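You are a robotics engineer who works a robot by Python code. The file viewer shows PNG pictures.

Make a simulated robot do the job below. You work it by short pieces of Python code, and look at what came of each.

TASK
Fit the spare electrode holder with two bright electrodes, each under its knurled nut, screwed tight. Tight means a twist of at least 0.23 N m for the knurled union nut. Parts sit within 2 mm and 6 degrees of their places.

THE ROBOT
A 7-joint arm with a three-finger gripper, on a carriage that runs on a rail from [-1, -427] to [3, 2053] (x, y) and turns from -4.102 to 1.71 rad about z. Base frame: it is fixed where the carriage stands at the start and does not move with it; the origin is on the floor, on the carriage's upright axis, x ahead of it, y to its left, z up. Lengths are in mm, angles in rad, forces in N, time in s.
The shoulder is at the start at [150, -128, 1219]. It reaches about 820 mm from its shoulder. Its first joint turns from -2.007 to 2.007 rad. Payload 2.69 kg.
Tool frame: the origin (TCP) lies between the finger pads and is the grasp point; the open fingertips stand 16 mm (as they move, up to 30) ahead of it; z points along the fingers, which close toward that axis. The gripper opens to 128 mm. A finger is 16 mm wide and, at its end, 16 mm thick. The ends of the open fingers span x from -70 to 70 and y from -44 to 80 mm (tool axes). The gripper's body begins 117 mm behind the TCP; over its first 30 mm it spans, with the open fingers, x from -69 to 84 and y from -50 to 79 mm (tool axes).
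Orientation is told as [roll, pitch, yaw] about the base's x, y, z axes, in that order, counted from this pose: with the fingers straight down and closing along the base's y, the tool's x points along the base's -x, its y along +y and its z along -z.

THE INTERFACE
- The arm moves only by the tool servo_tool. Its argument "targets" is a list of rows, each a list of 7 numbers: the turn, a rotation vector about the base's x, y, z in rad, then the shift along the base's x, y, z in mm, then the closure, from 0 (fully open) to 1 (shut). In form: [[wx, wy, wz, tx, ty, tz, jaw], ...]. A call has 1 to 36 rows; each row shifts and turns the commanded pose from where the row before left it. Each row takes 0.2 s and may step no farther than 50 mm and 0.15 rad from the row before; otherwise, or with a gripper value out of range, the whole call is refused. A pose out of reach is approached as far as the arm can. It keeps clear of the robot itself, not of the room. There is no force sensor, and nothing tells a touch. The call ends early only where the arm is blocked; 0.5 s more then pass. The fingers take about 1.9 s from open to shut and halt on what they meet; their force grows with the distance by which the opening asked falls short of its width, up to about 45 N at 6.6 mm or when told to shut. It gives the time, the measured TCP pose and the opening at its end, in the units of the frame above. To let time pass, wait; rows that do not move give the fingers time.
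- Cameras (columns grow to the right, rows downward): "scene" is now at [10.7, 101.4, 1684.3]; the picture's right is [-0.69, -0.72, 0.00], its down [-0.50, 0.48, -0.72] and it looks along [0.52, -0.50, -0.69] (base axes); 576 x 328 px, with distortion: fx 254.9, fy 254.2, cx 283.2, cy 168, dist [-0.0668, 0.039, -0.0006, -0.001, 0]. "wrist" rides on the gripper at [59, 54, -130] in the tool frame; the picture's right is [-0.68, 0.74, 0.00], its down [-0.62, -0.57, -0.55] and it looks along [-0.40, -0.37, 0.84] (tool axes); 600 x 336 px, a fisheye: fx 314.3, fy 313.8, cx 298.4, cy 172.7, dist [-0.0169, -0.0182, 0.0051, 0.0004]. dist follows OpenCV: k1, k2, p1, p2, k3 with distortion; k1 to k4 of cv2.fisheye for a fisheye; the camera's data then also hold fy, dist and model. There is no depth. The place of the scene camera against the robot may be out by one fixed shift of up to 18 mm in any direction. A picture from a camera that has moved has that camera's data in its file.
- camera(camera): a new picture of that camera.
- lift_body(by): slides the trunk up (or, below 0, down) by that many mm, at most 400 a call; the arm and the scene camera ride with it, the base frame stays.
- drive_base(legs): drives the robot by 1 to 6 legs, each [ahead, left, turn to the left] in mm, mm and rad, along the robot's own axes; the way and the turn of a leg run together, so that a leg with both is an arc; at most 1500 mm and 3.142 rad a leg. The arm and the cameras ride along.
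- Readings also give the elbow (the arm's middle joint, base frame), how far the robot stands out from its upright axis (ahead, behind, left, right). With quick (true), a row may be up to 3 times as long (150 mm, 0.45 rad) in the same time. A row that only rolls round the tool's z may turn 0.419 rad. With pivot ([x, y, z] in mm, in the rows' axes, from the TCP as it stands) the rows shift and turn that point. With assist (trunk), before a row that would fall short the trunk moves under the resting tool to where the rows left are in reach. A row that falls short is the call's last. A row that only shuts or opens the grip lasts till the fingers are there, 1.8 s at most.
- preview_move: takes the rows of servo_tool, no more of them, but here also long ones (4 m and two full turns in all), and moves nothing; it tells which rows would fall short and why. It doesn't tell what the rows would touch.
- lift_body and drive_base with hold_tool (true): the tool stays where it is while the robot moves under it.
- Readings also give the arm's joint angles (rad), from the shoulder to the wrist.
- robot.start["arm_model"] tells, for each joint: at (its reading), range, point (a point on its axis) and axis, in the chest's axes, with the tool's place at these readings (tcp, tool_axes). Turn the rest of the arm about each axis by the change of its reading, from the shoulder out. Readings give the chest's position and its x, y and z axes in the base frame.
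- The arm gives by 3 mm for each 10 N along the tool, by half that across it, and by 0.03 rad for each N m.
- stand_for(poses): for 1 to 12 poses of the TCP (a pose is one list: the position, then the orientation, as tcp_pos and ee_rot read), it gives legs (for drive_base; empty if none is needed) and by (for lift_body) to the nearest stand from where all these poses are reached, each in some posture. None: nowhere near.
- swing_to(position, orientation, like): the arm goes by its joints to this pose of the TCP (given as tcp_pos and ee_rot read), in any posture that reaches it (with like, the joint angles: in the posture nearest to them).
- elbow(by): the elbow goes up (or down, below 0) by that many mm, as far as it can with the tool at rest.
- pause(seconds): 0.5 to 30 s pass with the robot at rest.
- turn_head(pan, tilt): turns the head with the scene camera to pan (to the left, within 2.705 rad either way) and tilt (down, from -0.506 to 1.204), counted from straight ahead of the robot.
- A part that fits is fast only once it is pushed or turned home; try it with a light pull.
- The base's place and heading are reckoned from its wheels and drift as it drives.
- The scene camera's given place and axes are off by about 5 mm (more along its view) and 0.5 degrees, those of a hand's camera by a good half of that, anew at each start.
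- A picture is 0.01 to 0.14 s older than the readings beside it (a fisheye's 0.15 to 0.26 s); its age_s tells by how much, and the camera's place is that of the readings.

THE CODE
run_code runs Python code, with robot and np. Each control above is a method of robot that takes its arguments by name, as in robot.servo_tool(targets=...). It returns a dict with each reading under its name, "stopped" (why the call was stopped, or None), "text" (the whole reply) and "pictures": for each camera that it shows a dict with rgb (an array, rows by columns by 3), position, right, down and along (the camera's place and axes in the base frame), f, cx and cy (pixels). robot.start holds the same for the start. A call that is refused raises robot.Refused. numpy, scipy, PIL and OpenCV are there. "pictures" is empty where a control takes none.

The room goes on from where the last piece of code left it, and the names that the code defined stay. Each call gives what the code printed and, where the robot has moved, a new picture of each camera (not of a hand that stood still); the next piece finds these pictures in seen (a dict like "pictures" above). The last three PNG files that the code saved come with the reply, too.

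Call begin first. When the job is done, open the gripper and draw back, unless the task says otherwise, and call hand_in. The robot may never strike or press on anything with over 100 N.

Request:
begin()

```text
The code runs in /workdir/runs/start0.
clock: 0.0
tcp_pos: [246.1, -505.6, 1128.8]
ee_rot: [-0.001, 0.001, -0.001]
finger_gap: 127.9
joint angles: [0.958, 0.363, 0.482, 1.531, -0.374, 1.332, -1.695]
elbow: [194.1, -289.5, 1479.5]
trunk travel left (down, up): [-856.0, 134.0]
robot x, y, heading: [-0.4, -1.8, -0.005]
stands out: [327.0, 218.0, 2263.0, 637.0]
chest position: [-0.3, 0.4, 1239.9]
chest axes: [[1.0, 0.0, 0.0], [0.0, 1.0, 0.0], [0.0, 0.0, 1.0]]
head pan, tilt: [-0.761, 0.766]
at 0 s; pictures: scene, wrist
```

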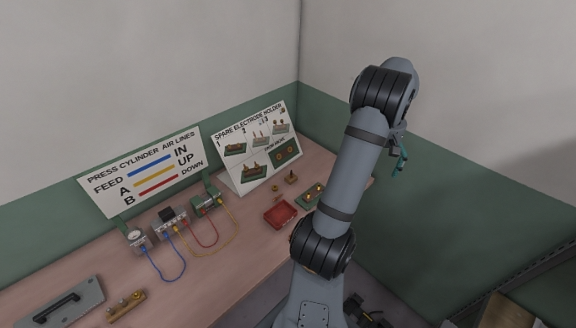

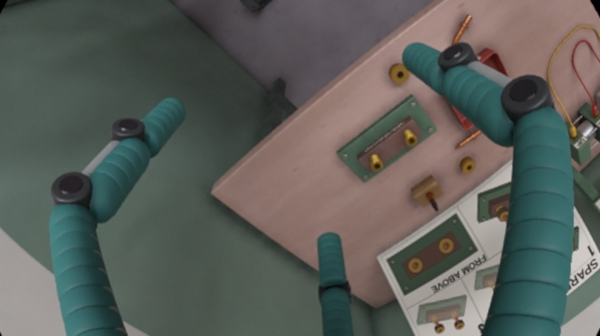

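```python
from PIL import Image
import cv2, json
print(robot.start.keys())
for k,v in robot.start.items():
    if k not in('pictures',): print(k, v)
for c,p in robot.start['pictures'].items():
    print(c, {k:v for k,v in p.items() if k!='rgb'})
def up(img,name,s=3,box=None):
    if box: img=img[box[1]:box[3],box[0]:box[2]]
    Image.fromarray(cv2.resize(img,None,fx=s,fy=s,interpolation=cv2.INTER_CUBIC)).save(name)
up(robot.start['pictures']['scene']['rgb'],'a.png',6,(190,90,390,240))
up(robot.start['pictures']['wrist']['rgb'],'b.png',4,(300,0,600,336))
```

```text
dict_keys(['stopped', 'text', 'clock', 'tcp_pos', 'ee_rot', 'finger_gap', 'joint angles', 'elbow', 'trunk travel left (down, up)', 'robot x, y, heading', 'stands out', 'chest position', 'chest axes', 'head pan, tilt', 'pictures', 'arm_model'])
stopped None
text clock: 0.0
tcp_pos: [246.1, -505.6, 1128.8]
ee_rot: [-0.001, 0.001, -0.001]
finger_gap: 127.9
joint angles: [0.958, 0.363, 0.482, 1.531, -0.374, 1.332, -1.695]
elbow: [194.1, -289.5, 1479.5]
trunk travel left (down, up): [-856.0, 134.0]
robot x, y, heading: [-0.4, -1.8, -0.005]
stands out: [327.0, 218.0, 2263.0, 637.0]
chest position: [-0.3, 0.4, 1239.9]
chest axes: [[1.0, 0.0, 0.0], [0.0, 1.0, 0.0], [0.0, 0.0, 1.0]]
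head pan, tilt: [-0.761, 0.766]
clock 0.0
tcp_pos [246.1, -505.6, 1128.8]
ee_rot [-0.001, 0.001, -0.001]
finger_gap 127.9
joint angles [0.958, 0.363, 0.482, 1.531, -0.374, 1.332, -1.695]
elbow [194.1, -289.5, 1479.5]
trunk travel left (down, up) [-856.0, 134.0]
robot x, y, heading [-0.4, -1.8, -0.005]
stands out [327.0, 218.0, 2263.0, 637.0]
chest position [-0.3, 0.4, 1239.9]
chest axes [[1.0, 0.0, 0.0], [0.0, 1.0, 0.0], [0.0, 0.0, 1.0]]
head pan, tilt [-0.761, 0.766]
arm_model {'at': [0.95819, 0.36303, 0.48258, 1.53065, -0.3742, 1.33134, -1.69541], 'range': [[-1.95477, 1.95477], [-2.35619, 2.35619], [-0.31416, 2.70526], [0.03491, 2.56563], [-2.86234, 2.86234], [-2.86234, 2.86234], [-3.00197, 3.00197]], 'point': [[60.0, 0.0, -100.0], [150.3, -128.5, -20.0], [150.3, -128.5, 0.0], [190.9, -287.8, 238.1], [211.2, -367.6, 237.9], [246.6, -506.4, 170.1], [246.6, -506.4, 100.1]], 'axis': [[0.0, 0.0, -1.0], [0.0, 0.0, -1.0], [0.969, 0.247, 0.0], [0.969, 0.247, 0.0], [0.2232, -0.8757, -0.4281], [0.8592, -0.1076, -0.5002], [0.0, 0.0, -1.0]], 'slides': [False, False, False, False, False, False, False], 'tcp': [246.6, -506.4, -109.9], 'tool_axes': [[-1.0, 0.0, 0.0], [0.0, 1.0, 0.0], [0.0, 0.0, -1.0]]}
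scene {'position': array([  10.7,  101.4, 1684.3]), 'right': array([-0.6898, -0.724 ,  0.    ]), 'down': array([-0.5023,  0.4786, -0.7202]), 'along': array([ 0.5214, -0.4968, -0.6938]), 'f': 254.9, 'cx': 283.2, 'cy': 168.0, 'fy': 254.2, 'dist': array([-0.0668,  0.039 , -0.0006, -0.001 ,  0.    ]), 'model': 'radial', 'age_s': 0.049}
wrist {'position': array([ 188.1, -450.6, 1260. ]), 'right': array([ 6.767e-01,  7.362e-01, -1.000e-04]), 'down': array([ 0.6154, -0.5655,  0.549 ]), 'along': array([ 0.4042, -0.3715, -0.8358]), 'f': 314.3, 'cx': 298.4, 'cy': 172.7, 'fy': 313.8, 'dist': array([-0.0169, -0.0182,  0.0051,  0.0004]), 'model': 'fisheye', 'age_s': 0.191}
at 0 s; pictures: a.png, b.png
```

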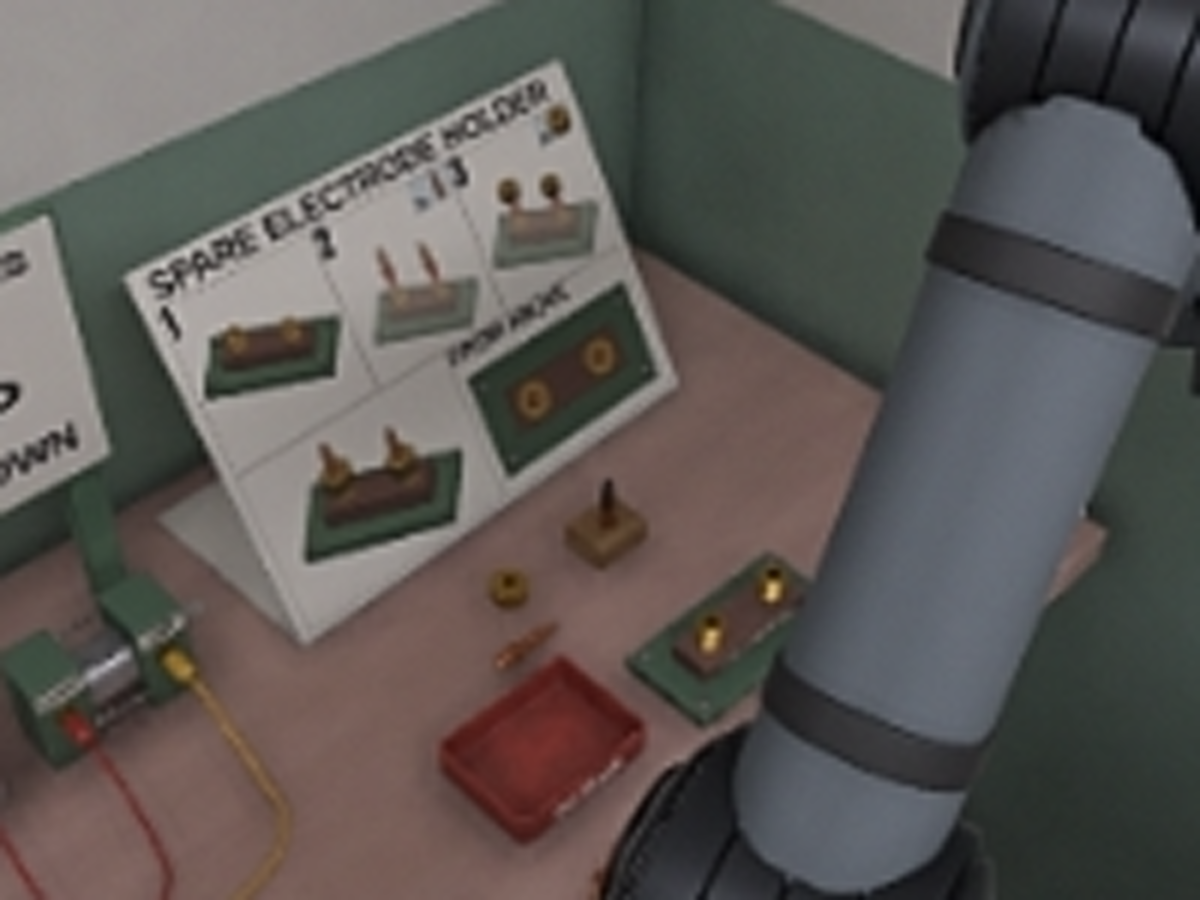

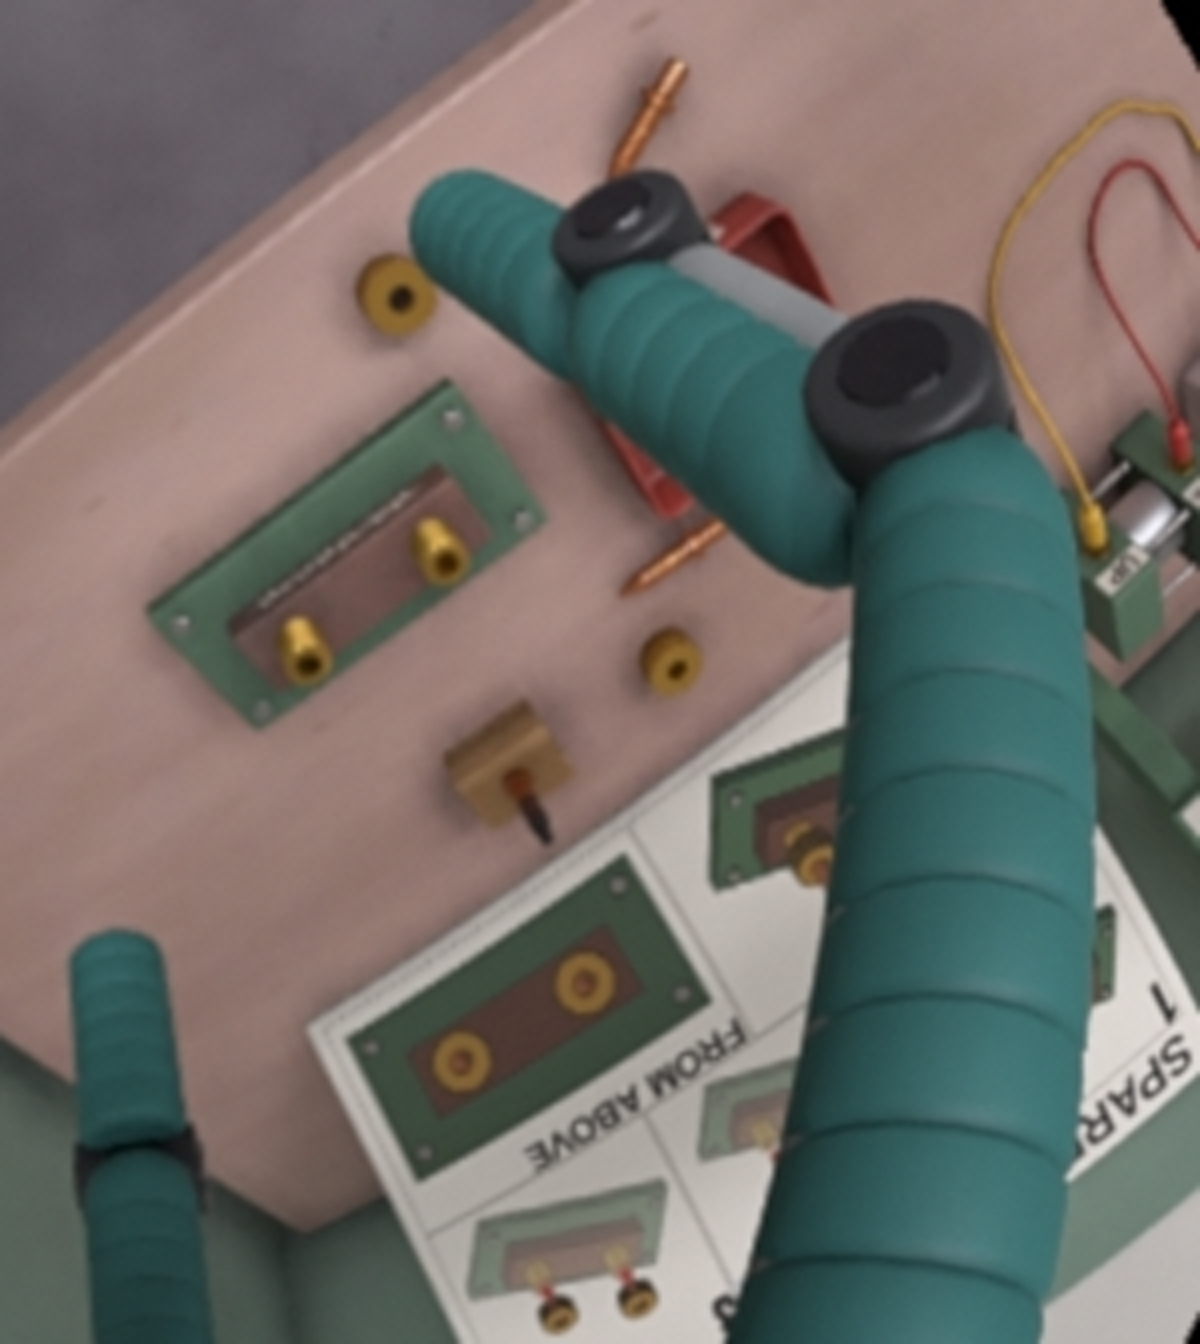

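```python
from scipy.spatial.transform import Rotation as Rot
np.set_printoptions(precision=2,suppress=True,linewidth=160)
def K_(p): return np.array([[p['f'],0,p['cx']],[0,p.get('fy',p['f']),p['cy']],[0,0,1.]])
def Rc(p):
    M=np.stack([p['right'],p['down'],p['along']],1)
    return M
def ray(p,u,v):
    pt=np.array([[[u,v]]],float)
    if p['model']=='fisheye': q=cv2.fisheye.undistortPoints(pt,K_(p),np.array(p['dist'],float))[0,0]
    else: q=cv2.undistortPoints(pt,K_(p),np.array(p['dist'],float))[0,0]
    d=Rc(p)@np.array([q[0],q[1],1.]); return np.array(p['position'],float),d/np.linalg.norm(d)
def proj(p,X):
    X=np.atleast_2d(np.array(X,float)); c=(X-p['position'])@Rc(p)
    if p['model']=='fisheye':
        r=np.hypot(c[:,0],c[:,1]); th=np.arctan2(r,c[:,2]); k=p['dist']
        td=th*(1+k[0]*th**2+k[1]*th**4+k[2]*th**6+k[3]*th**8)
        s=td/np.maximum(r,1e-9)
        return np.stack([p['f']*c[:,0]*s+p['cx'],p['fy']*c[:,1]*s+p['cy']],1)
    return cv2.projectPoints(c.reshape(-1,1,3),np.zeros(3),np.zeros(3),K_(p),np.array(p['dist'],float))[0][:,0]
def tri(obs):
    A=np.zeros((3,3));b=np.zeros(3);rs=[]
    for p,u,v in obs:
        o,d=ray(p,u,v);M=np.eye(3)-np.outer(d,d);A+=M;b+=M@o;rs.append((o,M))
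    X=np.linalg.solve(A,b)
    return X,[float(np.linalg.norm(M@(X-o))) for o,M in rs]
def onz(p,u,v,z):
    o,d=ray(p,u,v); return o+d*(z-o[2])/d[2]
S0=robot.start['pictures']['scene'];W0=robot.start['pictures']['wrist']
def s_(x,y): return (S0,190+(x+.5)/6-.5,90+(y+.5)/6-.5)
def w_(x,y): return (W0,300+(x+.5)/4-.5,(y+.5)/4-.5)
for n,a,b in [('post1',(710,625),(446,562)),('post2',(773,574),(310,663)),('nut',(509,581),(676,668)),('tip',(557,625),(622,596)),('burnt',(609,481),(549,840)),('plate corner',(628,660),(546,518)),('card',(679,381),(308,1030))]:
    print(n,tri([s_(*a),w_(*b)]))
```

```text
post1 (array([ 453.67, -464.35,  850.98]), [4.155071352937589, 4.155071352937432])
post2 (array([ 451.29, -529.97,  856.54]), [3.6702710125833695, 3.670271012583453])
nut (array([ 600.79, -405.15,  821.42]), [1.4001356184430944, 1.400135618443173])
tip (array([ 553.01, -408.89,  810.31]), [3.23784518912852, 3.2378451891284517])
burnt (array([ 586.34, -495.9 ,  877.96]), [2.2955657785322736, 2.2955657785323647])
plate corner (array([ 489.96, -419.83,  815.93]), [3.3983987954946135, 3.3983987954946024])
card (array([ 669.46, -666.34,  824.34]), [1.398358100880181, 1.3983581008802513])
at 0 s; pictures: none, as the robot has not moved
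```

```python
R0=np.diag([-1.,1,-1])
def Rof(rpy): return Rot.from_euler('xyz',rpy).as_matrix()@R0
def rpyof(R): return Rot.from_matrix(R@R0.T).as_euler('xyz')
def Rz(a): return Rot.from_rotvec([0,0,a]).as_matrix()
def Ry(a): return Rot.from_rotvec([0,a,0]).as_matrix()
def Rx(a): return Rot.from_rotvec([a,0,0]).as_matrix()
st={'r':robot.start,'jaw':0.0,'p':np.array(robot.start['tcp_pos']),'R':Rof(robot.start['ee_rot'])}
def cur(): return np.array(st['r']['tcp_pos']),Rof(st['r']['ee_rot'])
def show(r):
    print('t',r['clock'],'tcp',r['tcp_pos'],'rot',r['ee_rot'],'gap',r['finger_gap'],'q',r['joint angles'],'stop',r['stopped'])
def rows_to(p0,Ra,p,R,jaw,step=30,astep=0.12,nmin=1):
    dp=np.array(p,float)-p0; w=Rot.from_matrix(R@Ra.T).as_rotvec()
    n=int(max(nmin,np.ceil(np.linalg.norm(dp)/step),np.ceil(np.linalg.norm(w)/astep)))
    return [[*map(float,w/n),*map(float,dp/n),float(jaw)] for i in range(n)]
def servo(rows,quiet=False,**k):
    for i in range(0,len(rows),36):
        r=robot.servo_tool(targets=rows[i:i+36],**k); st['r']=r
        for row in rows[i:i+36]:
            st['p']=st['p']+np.array(row[3:6]); st['R']=Rot.from_rotvec(row[:3]).as_matrix()@st['R']; st['jaw']=row[6]
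        if r['stopped']:
            print('STOPPED',r['text']); st['p'],st['R']=cur(); break
    if not quiet: show(r)
    return r
def go(p=None,R=None,jaw=None,step=30,astep=0.12,quiet=False,**k):
    p=st['p'] if p is None else p; R=st['R'] if R is None else R; jaw=st['jaw'] if jaw is None else jaw
    return servo(rows_to(st['p'],st['R'],p,R,jaw,step,astep),quiet,**k)
def prev(p,R):
    rows=rows_to(st['p'],st['R'],p,R,st['jaw'],100,0.3)
    r=robot.preview_move(targets=rows); print(r['text'])
PICS={}
def snap(name,cam='wrist'):
    r=robot.camera(camera=cam); p=dict(r['pictures'][cam]); p['tcp'],p['R']=cur(); PICS[name]=p; return p
prev([430,-450,1020],Rof([0,0,0.743]))
r=go([430,-450,1020],Rof([0,0,0.743]))
print(r['text'])
p=snap('v1'); up(p['rgb'][::-1,::-1],'a.png',3)
```

```text
every row is in reach
t 2.2 tcp [429.9, -449.4, 1020.3] rot [0.008, -0.001, 0.749] gap 127.9 q [0.771, 0.15, 0.773, 1.48, -0.281, 1.045, -1.948] stop None
clock: 2.2
tcp_pos: [429.9, -449.4, 1020.3]
ee_rot: [0.008, -0.001, 0.749]
finger_gap: 127.9
joint angles: [0.771, 0.15, 0.773, 1.48, -0.281, 1.045, -1.948]
elbow: [310.4, -290.7, 1419.8]
joints allow a turn about the tool's z of: [5.236, -1.047]
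trunk travel left (down, up): [-856.0, 134.0]
robot x, y, heading: [-0.4, -1.8, -0.005]
stands out: [518.0, 219.0, 2263.0, 637.0]
chest position: [-0.8, 0.3, 1239.9]
chest axes: [[1.0, 0.0, 0.0005], [0.0, 1.0, 0.0001], [-0.0005, -0.0001, 1.0]]
head pan, tilt: [-0.761, 0.766]
at 2 s; pictures: scene, wrist, a.png
```

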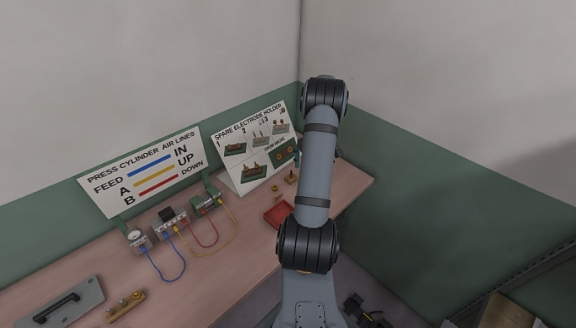

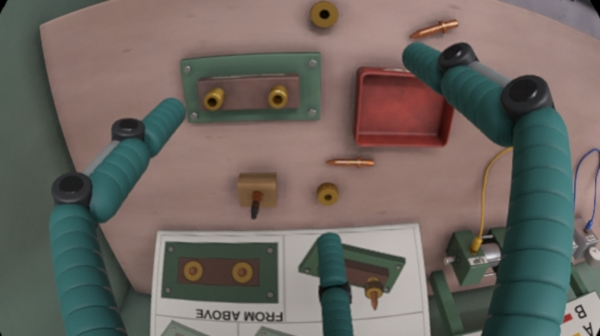

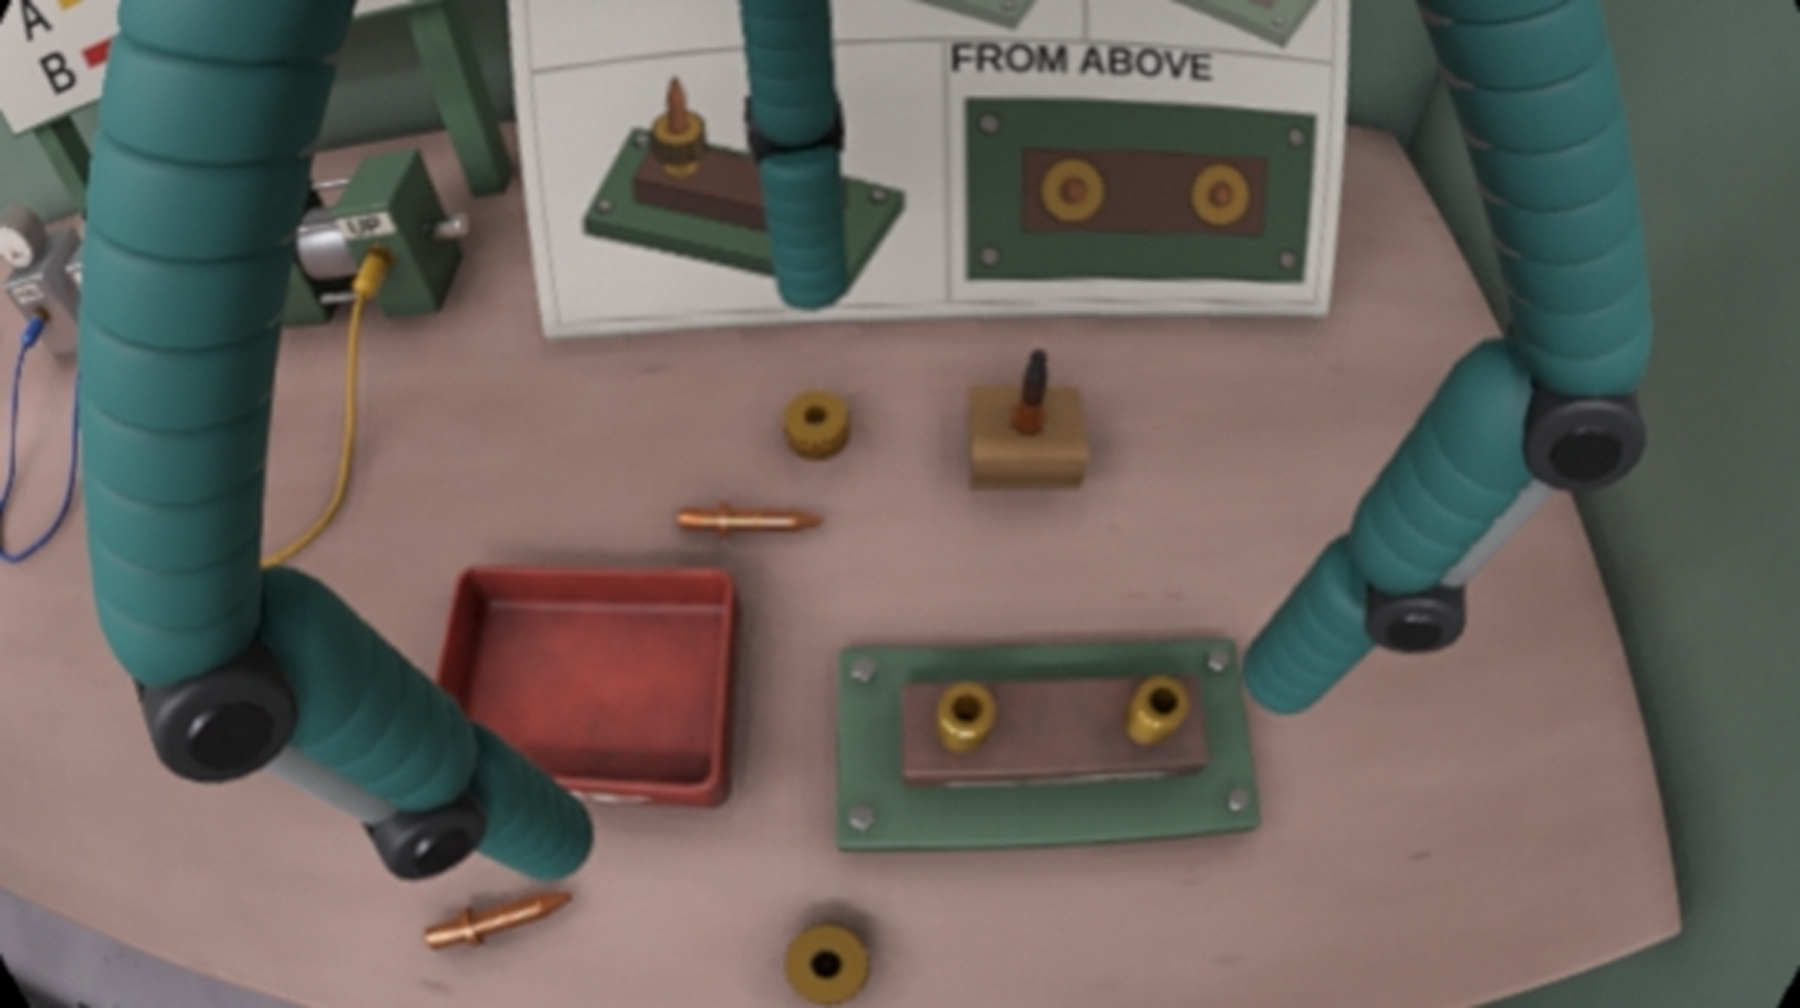

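```python
Ra=Rof([0,0,0.743])
go([430,-500,1060],Ry(-0.5)@Ra)
p=snap('v2'); up(p['rgb'][::-1,::-1],'a.png',3)
go([350,-420,960],Ra)
p=snap('v3'); up(p['rgb'][::-1,::-1],'b.png',3)
```

```text
t 3.7 tcp [429.9, -501.4, 1062.1] rot [-0.35, -0.36, 0.813] gap 127.9 q [0.998, 0.183, 0.674, 1.656, 0.48, 0.871, -2.672] stop None
t 5.3 tcp [352.0, -419.6, 958.9] rot [-0.003, -0.004, 0.745] gap 127.9 q [0.778, 0.272, 0.731, 1.925, -0.133, 0.559, -1.944] stop None
at 5 s; pictures: scene, wrist, a.png, b.png
```

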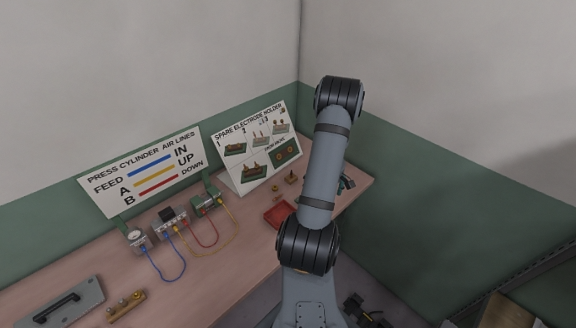

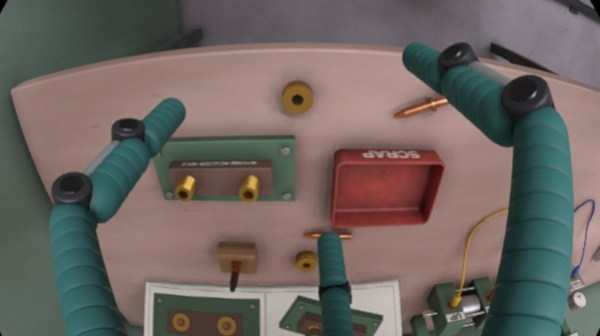

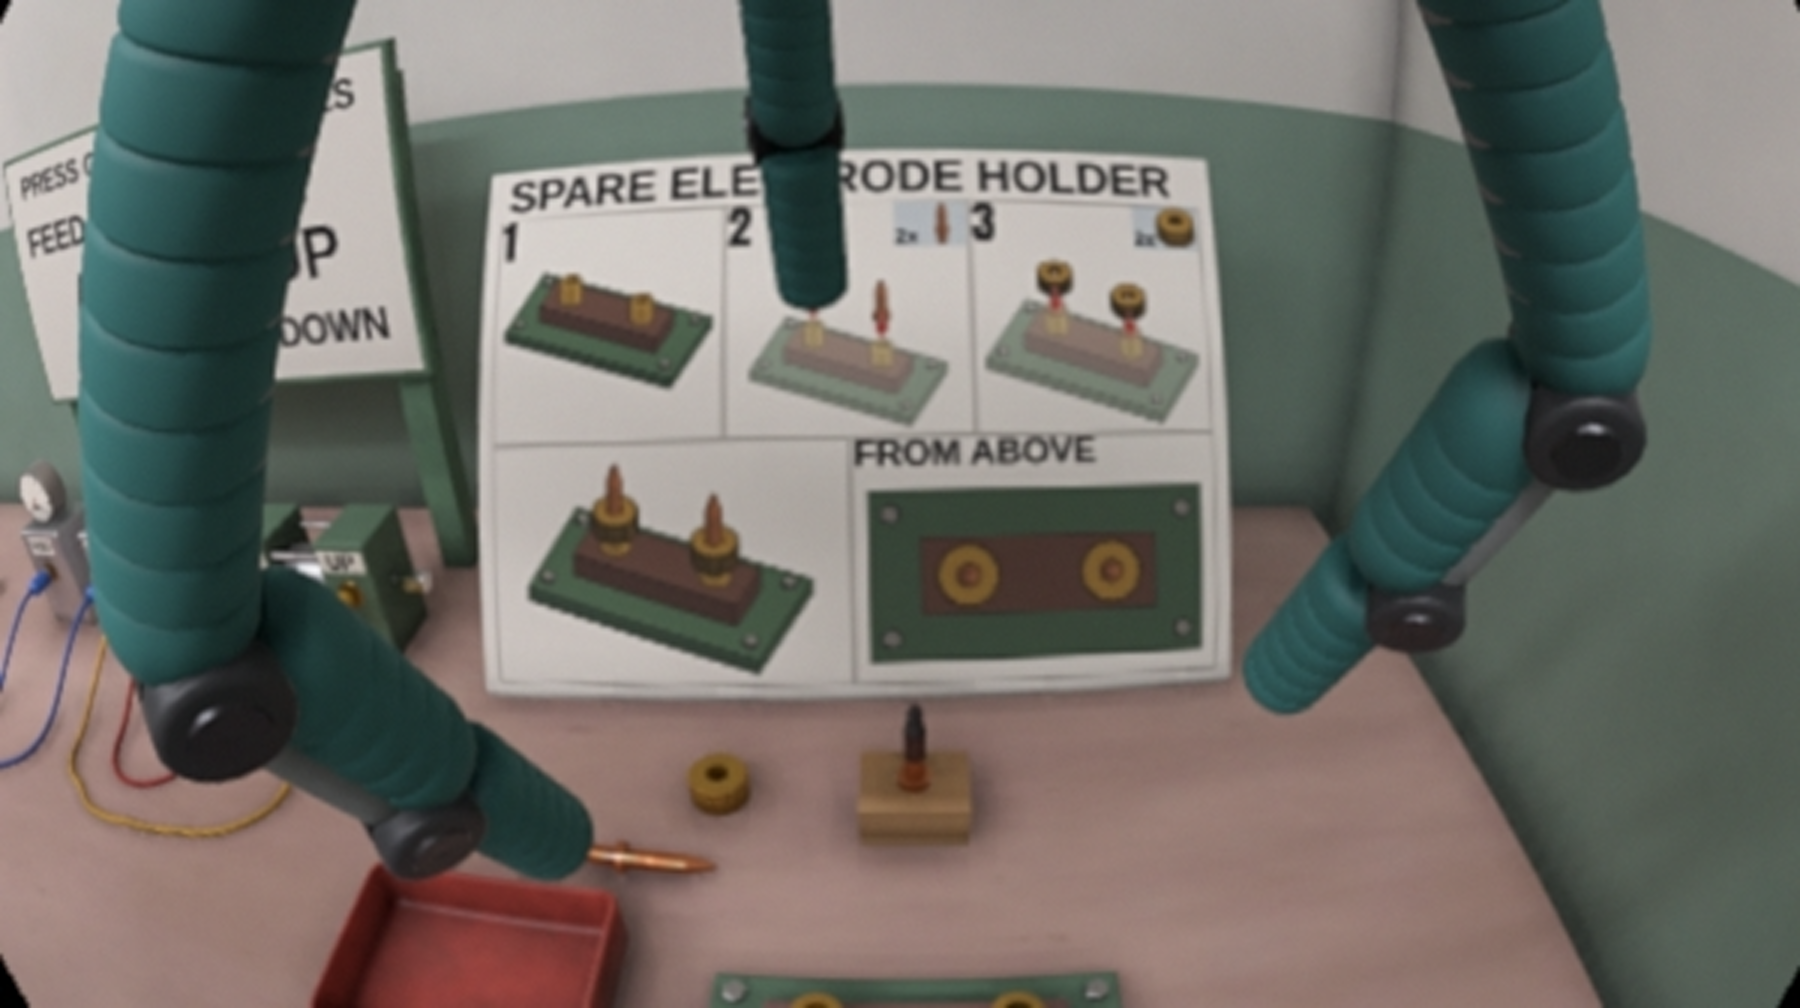

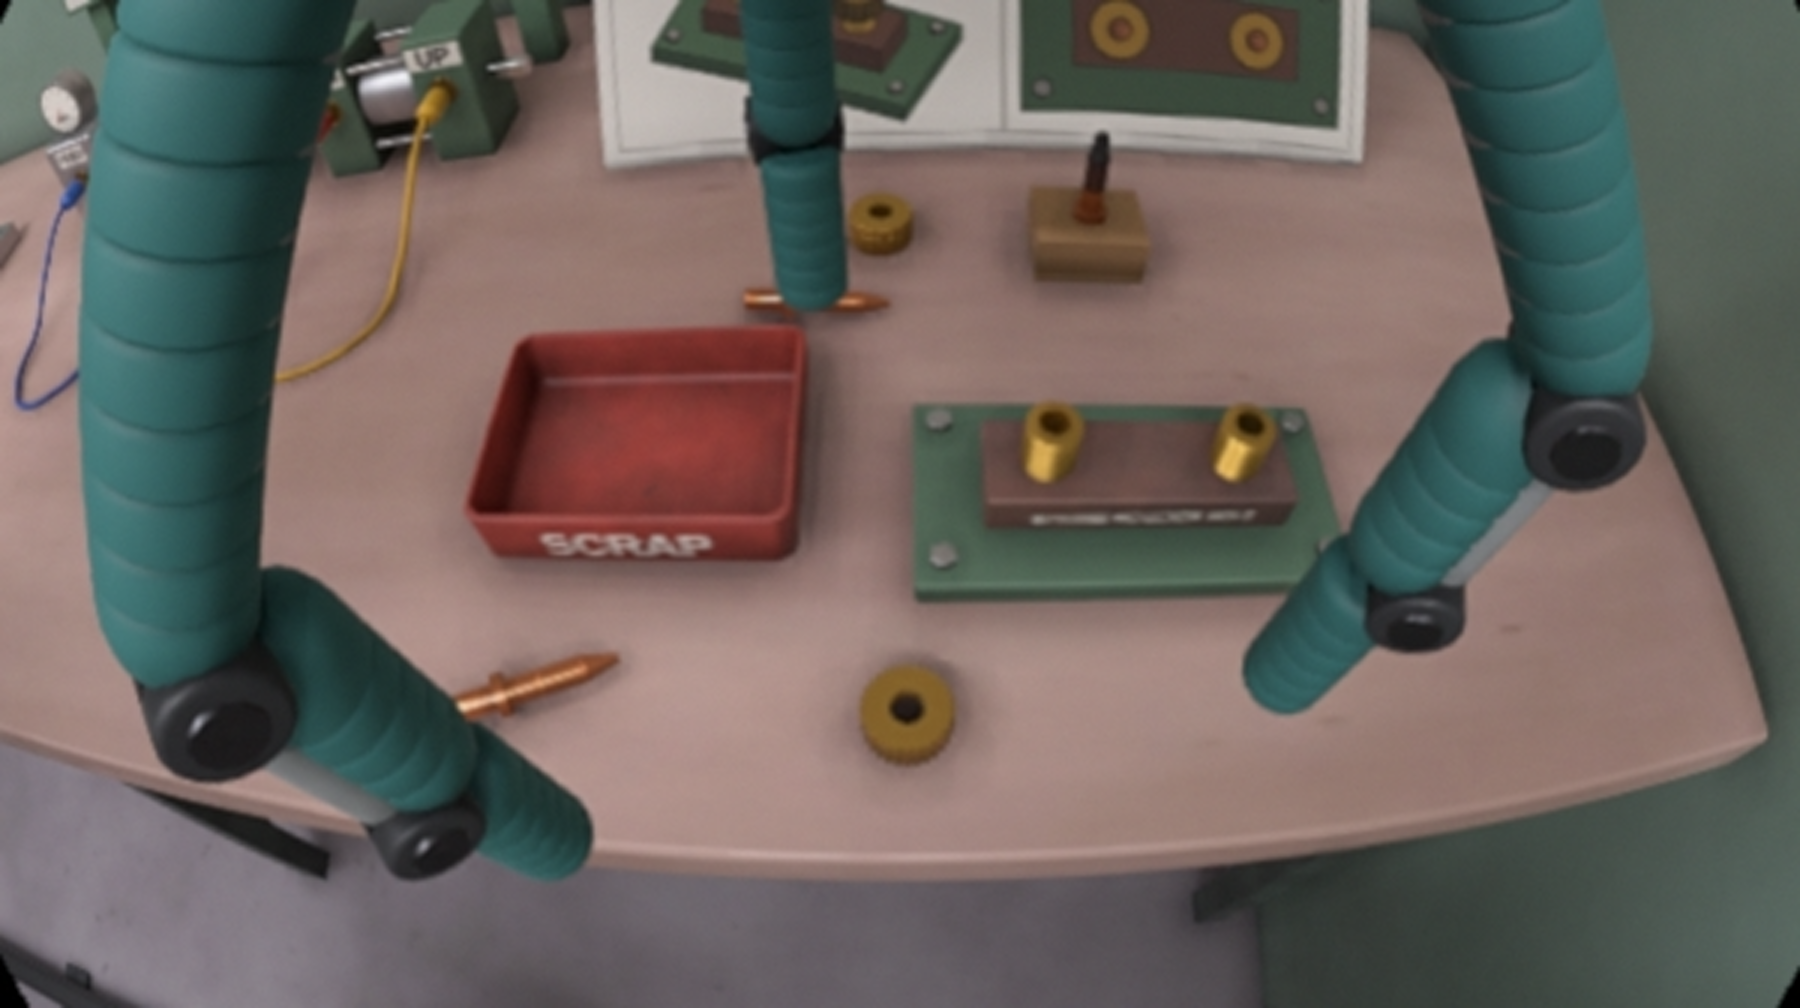

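```python
def settle(t=0.6):
    r=robot.pause(seconds=t); st['r']=r; return r
def view(name,p,R,**k):
    go(p,R,quiet=True,**k); r=settle(); q=snap(name); print(name,np.array(r['tcp_pos'])-st['p'],Rot.from_matrix(q['R']@st['R'].T).as_rotvec()*1000, r['joint angles']); return q
view('c0',[400,-480,930],Rof([0,0,0.743]))
view('c1',[470,-440,930],Rof([0,0,0.743]))
view('c2',[450,-470,930],Rof([0,0,1.6]))
view('c3',[450,-440,930],Rof([0,0,-0.1]))
view('c4',[450,-440,930],Rof([0,0,-0.83]))
view('c5',[480,-460,940],Rof([0,0,-1.6]))
view('c6',[490,-470,940],Rof([0,0,-2.4]))
view('c7',[450,-500,940],Rof([0,0,-3.2]))
view('c8',[440,-500,940],Rof([0,0,-3.97]))
def mont(imgs,name,cols=3,s=1):
    imgs=[cv2.resize(i,None,fx=s,fy=s,interpolation=cv2.INTER_CUBIC) if s!=1 else i for i in imgs]
    while len(imgs)%cols: imgs.append(np.zeros_like(imgs[0]))
    Image.fromarray(np.vstack([np.hstack(imgs[i:i+cols]) for i in range(0,len(imgs),cols)])).save(name)
mont([PICS['c%d'%i]['rgb'] for i in range(9)],'a.png')
```

```text
c0 [ 0.4 -0.5  0.5] [2.15 0.62 3.  ] [0.822, 0.183, 0.988, 1.463, -0.206, 0.805, -1.962]
c1 [ 1.1 -1.3  0.7] [ 1.41 -0.06  3.  ] [0.726, 0.129, 1.023, 1.379, -0.223, 0.864, -1.827]
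c2 [ 1.2 -1.6  0.6] [ 1.94  2.05 -3.  ] [0.88, -0.003, 1.051, 1.309, -0.243, 0.913, -2.714]
c3 [ 0.7 -1.2  0. ] [ 1.41 -6.17  6.01] [0.632, 0.295, 0.995, 1.447, -0.204, 0.81, -1.049]
c4 [ 0.9 -1.1  0.1] [ 0.45 -6.39  7.01] [0.539, 0.419, 1.009, 1.412, -0.209, 0.834, -0.358]
c5 [ 0.7 -1.5 -0. ] [-1.08 -2.97  3.  ] [0.508, 0.429, 1.108, 1.129, -0.279, 1.054, 0.374]
c6 [ 0.3 -1.  -0.9] [-0.68  0.74 -0.  ] [0.464, 0.478, 1.185, 0.948, -0.326, 1.183, 1.131]
c7 [ 0.2 -2.5 -0.7] [-1.82  3.11  1.82] [0.436, 0.614, 1.218, 0.874, -0.346, 1.234, 1.81]
c8 [ 1.3 -2.4 -0. ] [-0.06 -1.41  2.82] [0.347, 0.744, 1.243, 0.817, -0.354, 1.274, 2.522]
at 27 s; pictures: scene, wrist, a.png
```

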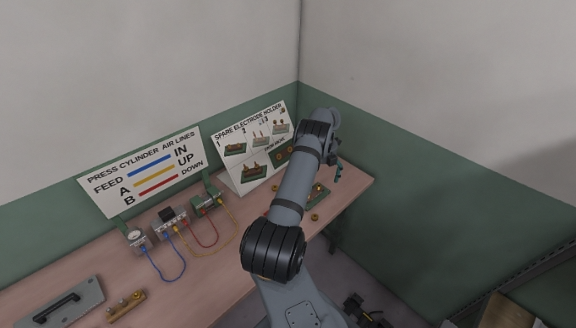

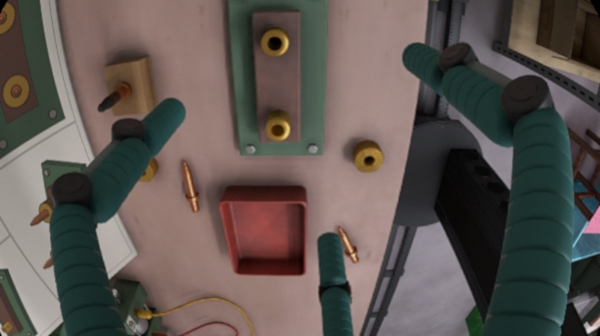

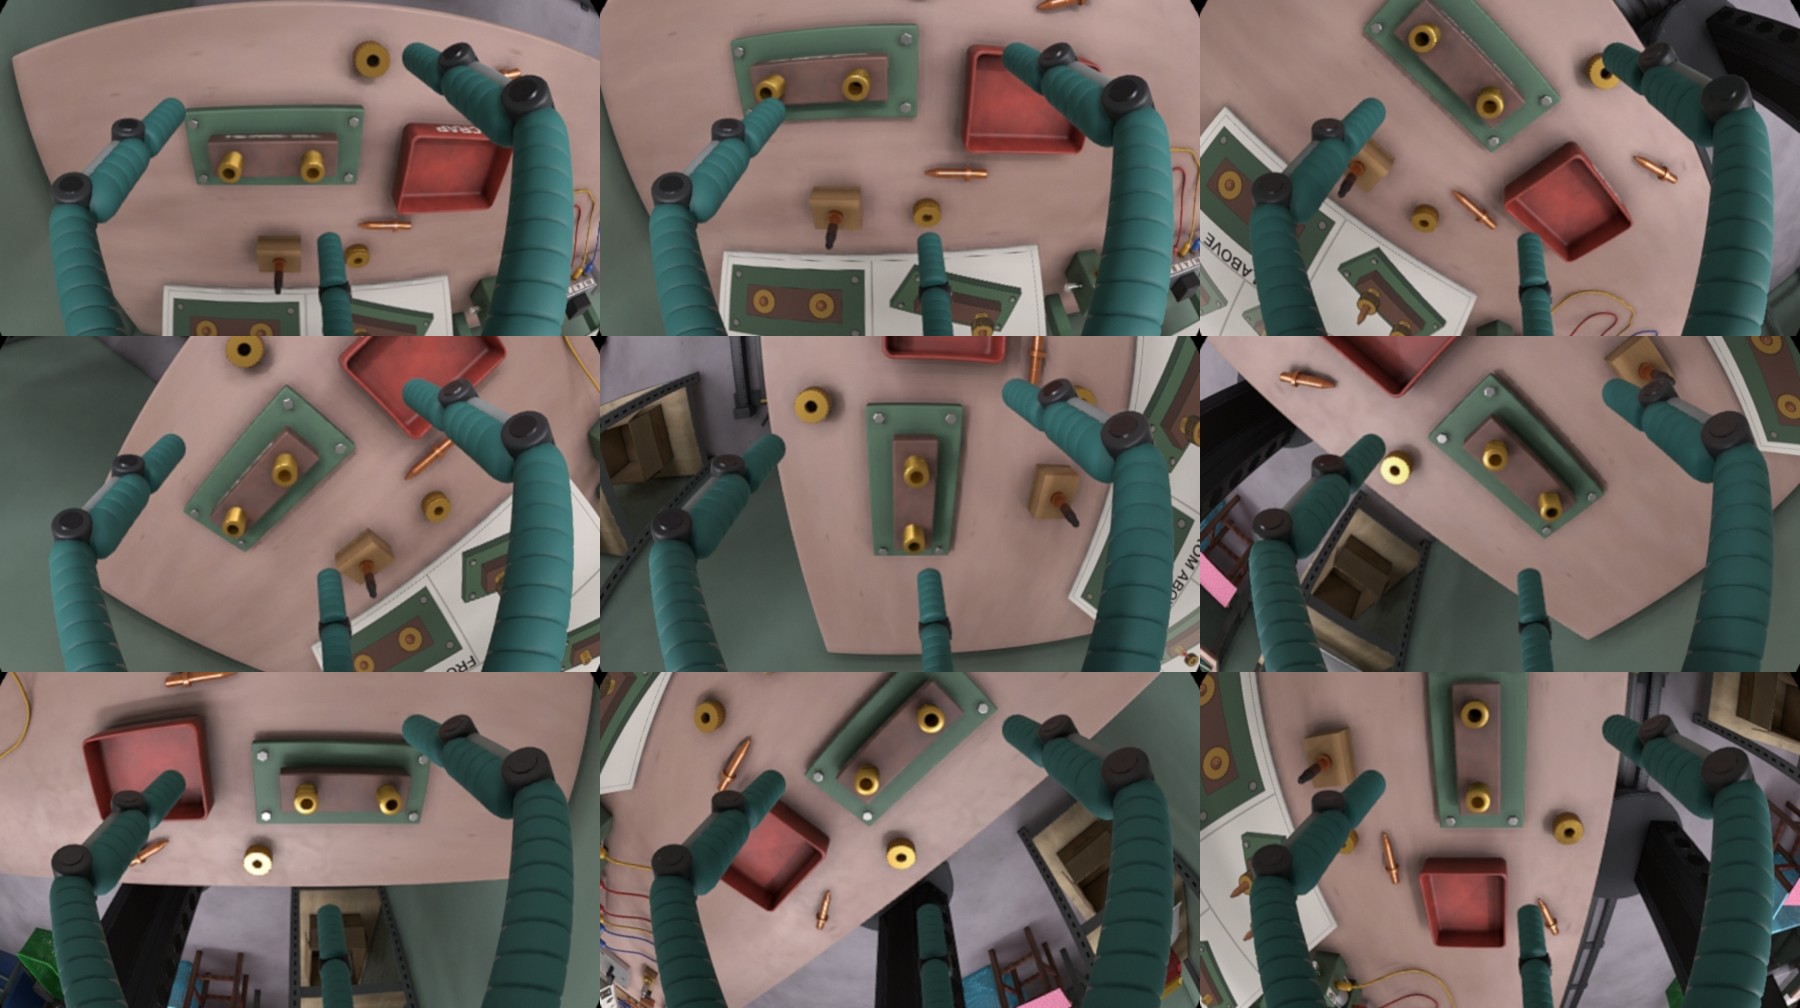

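```python
man={'c0':dict(P1=(313,172),P2=(228,173),sA=(355,121),sB=(351,178),sC=(195,123),sD=(203,179),N1=(372,60),N2=(358,258)),
'c1':dict(P1=(257,87),P2=(165,92),sA=(306,38),sB=(305,107),sC=(140,51),N2=(328,213)),
'c2':dict(P1=(289,105),P2=(221,38),sA=(345,100),sB=(294,141),sD=(176,28),N2=(223,220)),
'c3':dict(P1=(284,137),P2=(234,191),sA=(288,68),sB=(342,113),sC=(194,176),N1=(244,13),N2=(437,173)),
'c4':dict(P1=(316,140),P2=(313,208),sA=(279,81),sB=(350,82),sC=(283,214),sD=(340,214),N1=(211,70)),
'c5':dict(P1=(296,122),P2=(351,174),sA=(241,102),sB=(293,49),sC=(346,194),sD=(391,160),N1=(194,134)),
'c6':dict(P1=(306,131),P2=(391,131),sA=(266,144),sB=(262,85),sC=(413,144),sD=(422,88),N1=(257,191)),
'c7':dict(P1=(266,111),P2=(331,48),sA=(267,144),sB=(218,104),sC=(383,36),N1=(301,185),N2=(105,45)),
'c8':dict(P1=(277,129),P2=(274,43),sA=(313,149),sB=(250,149),N1=(370,159))}
def refine(p,uv,kind,r=5):
    img=p['rgb'].astype(float); uv=np.array(uv,float)
    yy,xx=np.mgrid[:img.shape[0],:img.shape[1]]
    for it in range(4):
        m=np.hypot(xx-uv[0],yy-uv[1])<=r
        if kind=='dark':
            g=img[...,0]+img[...,1]; lo=g[m].min(); hi=np.percentile(g[m],90); w=np.clip((lo+0.6*(hi-lo)-g)/(0.3*(hi-lo)),0,1)*m
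        else:
            g=img[...,0]-img[...,1]; lo=np.percentile(g[m],10); hi=g[m].max(); w=np.clip((g-lo-0.35*(hi-lo))/(0.3*(hi-lo)),0,1)*m
        uv=np.array([(w*xx).sum(),(w*yy).sum()])/w.sum()
    return uv
def crop(p,uv,h=15,s=6,marks=()):
    img=p['rgb']; M=np.array([[s,0,(h-uv[0])*s],[0,s,(h-uv[1])*s]],float)
    o=cv2.warpAffine(img,M,(2*h*s,2*h*s),flags=cv2.INTER_CUBIC)
    for m in marks:
        cv2.circle(o,(int(round((m[0]-uv[0]+h)*s)),int(round((m[1]-uv[1]+h)*s))),2,(0,255,255),-1)
    return o
OBS={};ims=[]
names=['P1','P2','sA','sB','sC','sD','N1','N2']
for v,d in man.items():
    for n in names:
        if n in d:
            uv=refine(PICS[v],d[n],'dark' if n[0] in 'PN' else 'screw',7 if n[0]!='N' else 6); OBS[(v,n)]=uv
            ims.append(crop(PICS[v],uv,15,5,[uv]))
        else: ims.append(np.zeros((150,150,3),np.uint8))
mont(ims,'a.png',8)
for n in names: print(n,*map(np.array,tri([(PICS[v],*uv) for (v,m),uv in OBS.items() if m==n])))
for v in man:
    p=PICS[v]; print(v,p['R'].T@(p['position']-p['tcp']),(p['R'].T@Rc(p)).ravel()*100)
```

```text
P1 [ 461.9  -472.95  840.51] [5.16 2.66 3.17 2.4  3.61 3.25 5.05 2.83 2.14]
P2 [ 462.59 -544.1   840.89] [5.05 1.73 3.45 2.11 3.27 2.72 4.51 3.13 2.67]
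sA [ 431.78 -435.14  806.64] [3.99 1.88 2.49 2.12 3.29 3.67 5.65 4.28 6.32]
sB [ 492.41 -434.75  809.38] [9.13 2.74 3.98 2.52 2.56 3.59 5.93 5.24 3.87]
sC [ 433.95 -583.12  812.67] [9.1  6.88 2.89 5.04 7.09 2.18 1.01]
sD [ 494.09 -578.54  821.  ] [4.95 8.53 2.46 5.55 2.35]
N1 [ 374.45 -423.81  804.85] [5.51 3.01 2.62 2.04 4.09 2.3  2.55]
N2 [ 620.39 -407.45  802.32] [2.8  0.17 1.34 1.75 2.99]
c0 [  59.57   55.3  -129.55] [-67.83 -61.34 -40.45  73.48 -56.69 -37.24  -0.1  -54.98  83.53]
c1 [  57.31   55.26 -130.4 ] [-67.77 -61.39 -40.48  73.54 -56.67 -37.17  -0.11 -54.96  83.54]
c2 [  57.77   53.4  -129.91] [-67.57 -61.68 -40.37  73.71 -56.48 -37.09   0.07 -54.82  83.64]
c3 [  59.95   55.2  -129.95] [-67.72 -61.53 -40.37  73.58 -56.67 -37.07  -0.07 -54.81  83.64]
c4 [  59.32   54.66 -131.27] [-67.6  -61.76 -40.19  73.69 -56.58 -37.01   0.12 -54.64  83.76]
c5 [  59.62   54.84 -129.3 ] [-67.67 -61.55 -40.38  73.62 -56.59 -37.1   -0.01 -54.85  83.62]
c6 [  59.96   54.91 -130.56] [-67.45 -61.65 -40.61  73.83 -56.42 -36.95  -0.13 -54.91  83.57]
c7 [  59.86   54.34 -130.67] [-67.85 -61.49 -40.18  73.46 -56.73 -37.22   0.09 -54.78  83.66]
c8 [  60.04   53.65 -130.99] [-67.58 -61.64 -40.42  73.71 -56.47 -37.12   0.05 -54.88  83.6 ]
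at 27 s; pictures: a.png
```

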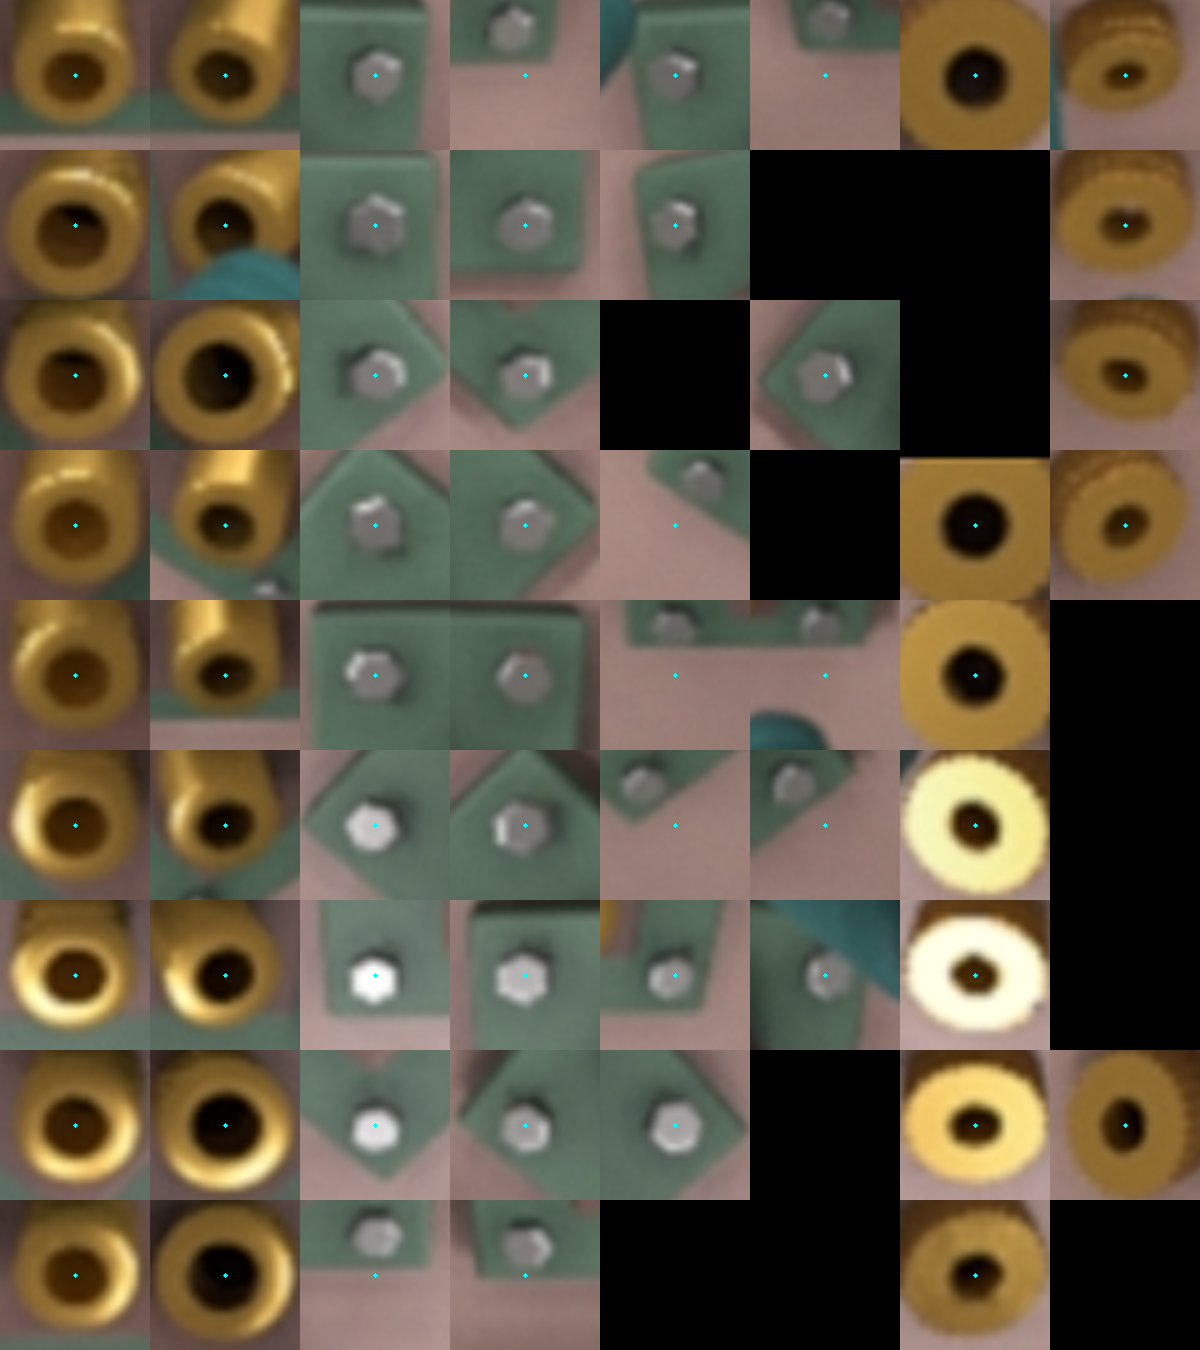

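```python
from scipy.optimize import least_squares
def refscrew(p,uv,r=5.5):
    img=p['rgb'].astype(float); uv=np.array(uv,float)
    yy,xx=np.mgrid[:img.shape[0],:img.shape[1]]
    rg=(img[...,0]-img[...,1])/(img[...,1]+1)
    for it in range(3):
        m=np.hypot(xx-uv[0],yy-uv[1])<=r
        w=np.clip((rg+0.10)/0.08,0,1)*(rg<0.13)*m*np.clip((img[...,2]-70)/25,0,1)
        uv=np.array([(w*xx).sum(),(w*yy).sum()])/w.sum()
    return uv
ims=[]
for v,d in man.items():
    for n in ['sA','sB','sC','sD']:
        if n in d:
            uv=refscrew(PICS[v],d[n]); OBS[(v,n)]=uv; ims.append(crop(PICS[v],uv,10,6,[uv]))
mont(ims,'a.png',8)
for k in [('c6','sD'),('c1','P2')]: OBS.pop(k,None)
# nominal camera in tool
Tc=np.mean([PICS[v]['R'].T@(PICS[v]['position']-PICS[v]['tcp']) for v in man],0)
Mc=Rot.from_matrix([PICS[v]['R'].T@Rc(PICS[v]) for v in man]).mean().as_matrix()
print(Tc,Mc)
def camfrom(p,pos,M):
    q=dict(p);q['position']=pos;q['right'],q['down'],q['along']=M[:,0],M[:,1],M[:,2];return q
def corr(p,he,mode='cam'):
    if mode=='cam': pos,M=p['position'],Rot.from_matrix(Rc(p)).as_matrix()
    else: pos,M=p['tcp']+p['R']@Tc,p['R']@Mc
    return camfrom(p,pos+M@he[:3],M@Rot.from_rotvec(he[3:6]/1000).as_matrix())
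X0={n:tri([(PICS[v],*uv) for (v,m),uv in OBS.items() if m==n])[0] for n in names}
for mode in ['cam','tcp']:
    def res(x):
        o=[]
        for v in man:
            q=corr(PICS[v],x[:6],mode)
            for i,n in enumerate(names):
                if (v,n) in OBS: o+=list(proj(q,x[6+3*i:9+3*i])[0]-OBS[(v,n)])
        return np.array(o+list(x[:3]/3*.5)+list(x[3:6]/6*.5))
    s=least_squares(res,np.r_[np.zeros(6),np.concatenate([X0[n] for n in names])])
    print(mode,'rms',np.sqrt(np.mean(s.fun**2)),s.x[:6]); print(s.x[6:].reshape(-1,3))
```

```text
[  59.27   54.62 -130.29] [[-0.68 -0.62 -0.4 ]
 [ 0.74 -0.57 -0.37]
 [-0.   -0.55  0.84]]
cam rms 0.6704450643922506 [-2.67  2.13  2.36 -2.38 -4.12  6.67]
[[ 461.65 -473.17  847.64]
 [ 461.63 -541.9   848.06]
 [ 432.52 -436.69  813.33]
 [ 491.09 -436.87  813.43]
 [ 432.05 -578.36  813.64]
 [ 490.21 -577.33  815.11]
 [ 376.96 -424.28  813.13]
 [ 615.13 -412.92  811.91]]
tcp rms 0.48110599196305154 [-2.57  4.67  2.79 -1.48 -7.06 14.94]
[[ 460.98 -473.79  853.26]
 [ 460.28 -540.96  853.77]
 [ 432.85 -437.85  819.56]
 [ 490.14 -438.47  819.62]
 [ 431.28 -576.18  820.5 ]
 [ 488.14 -576.41  821.05]
 [ 378.75 -425.1   819.39]
 [ 610.88 -416.5   819.  ]]
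at 27 s; pictures: a.png
```

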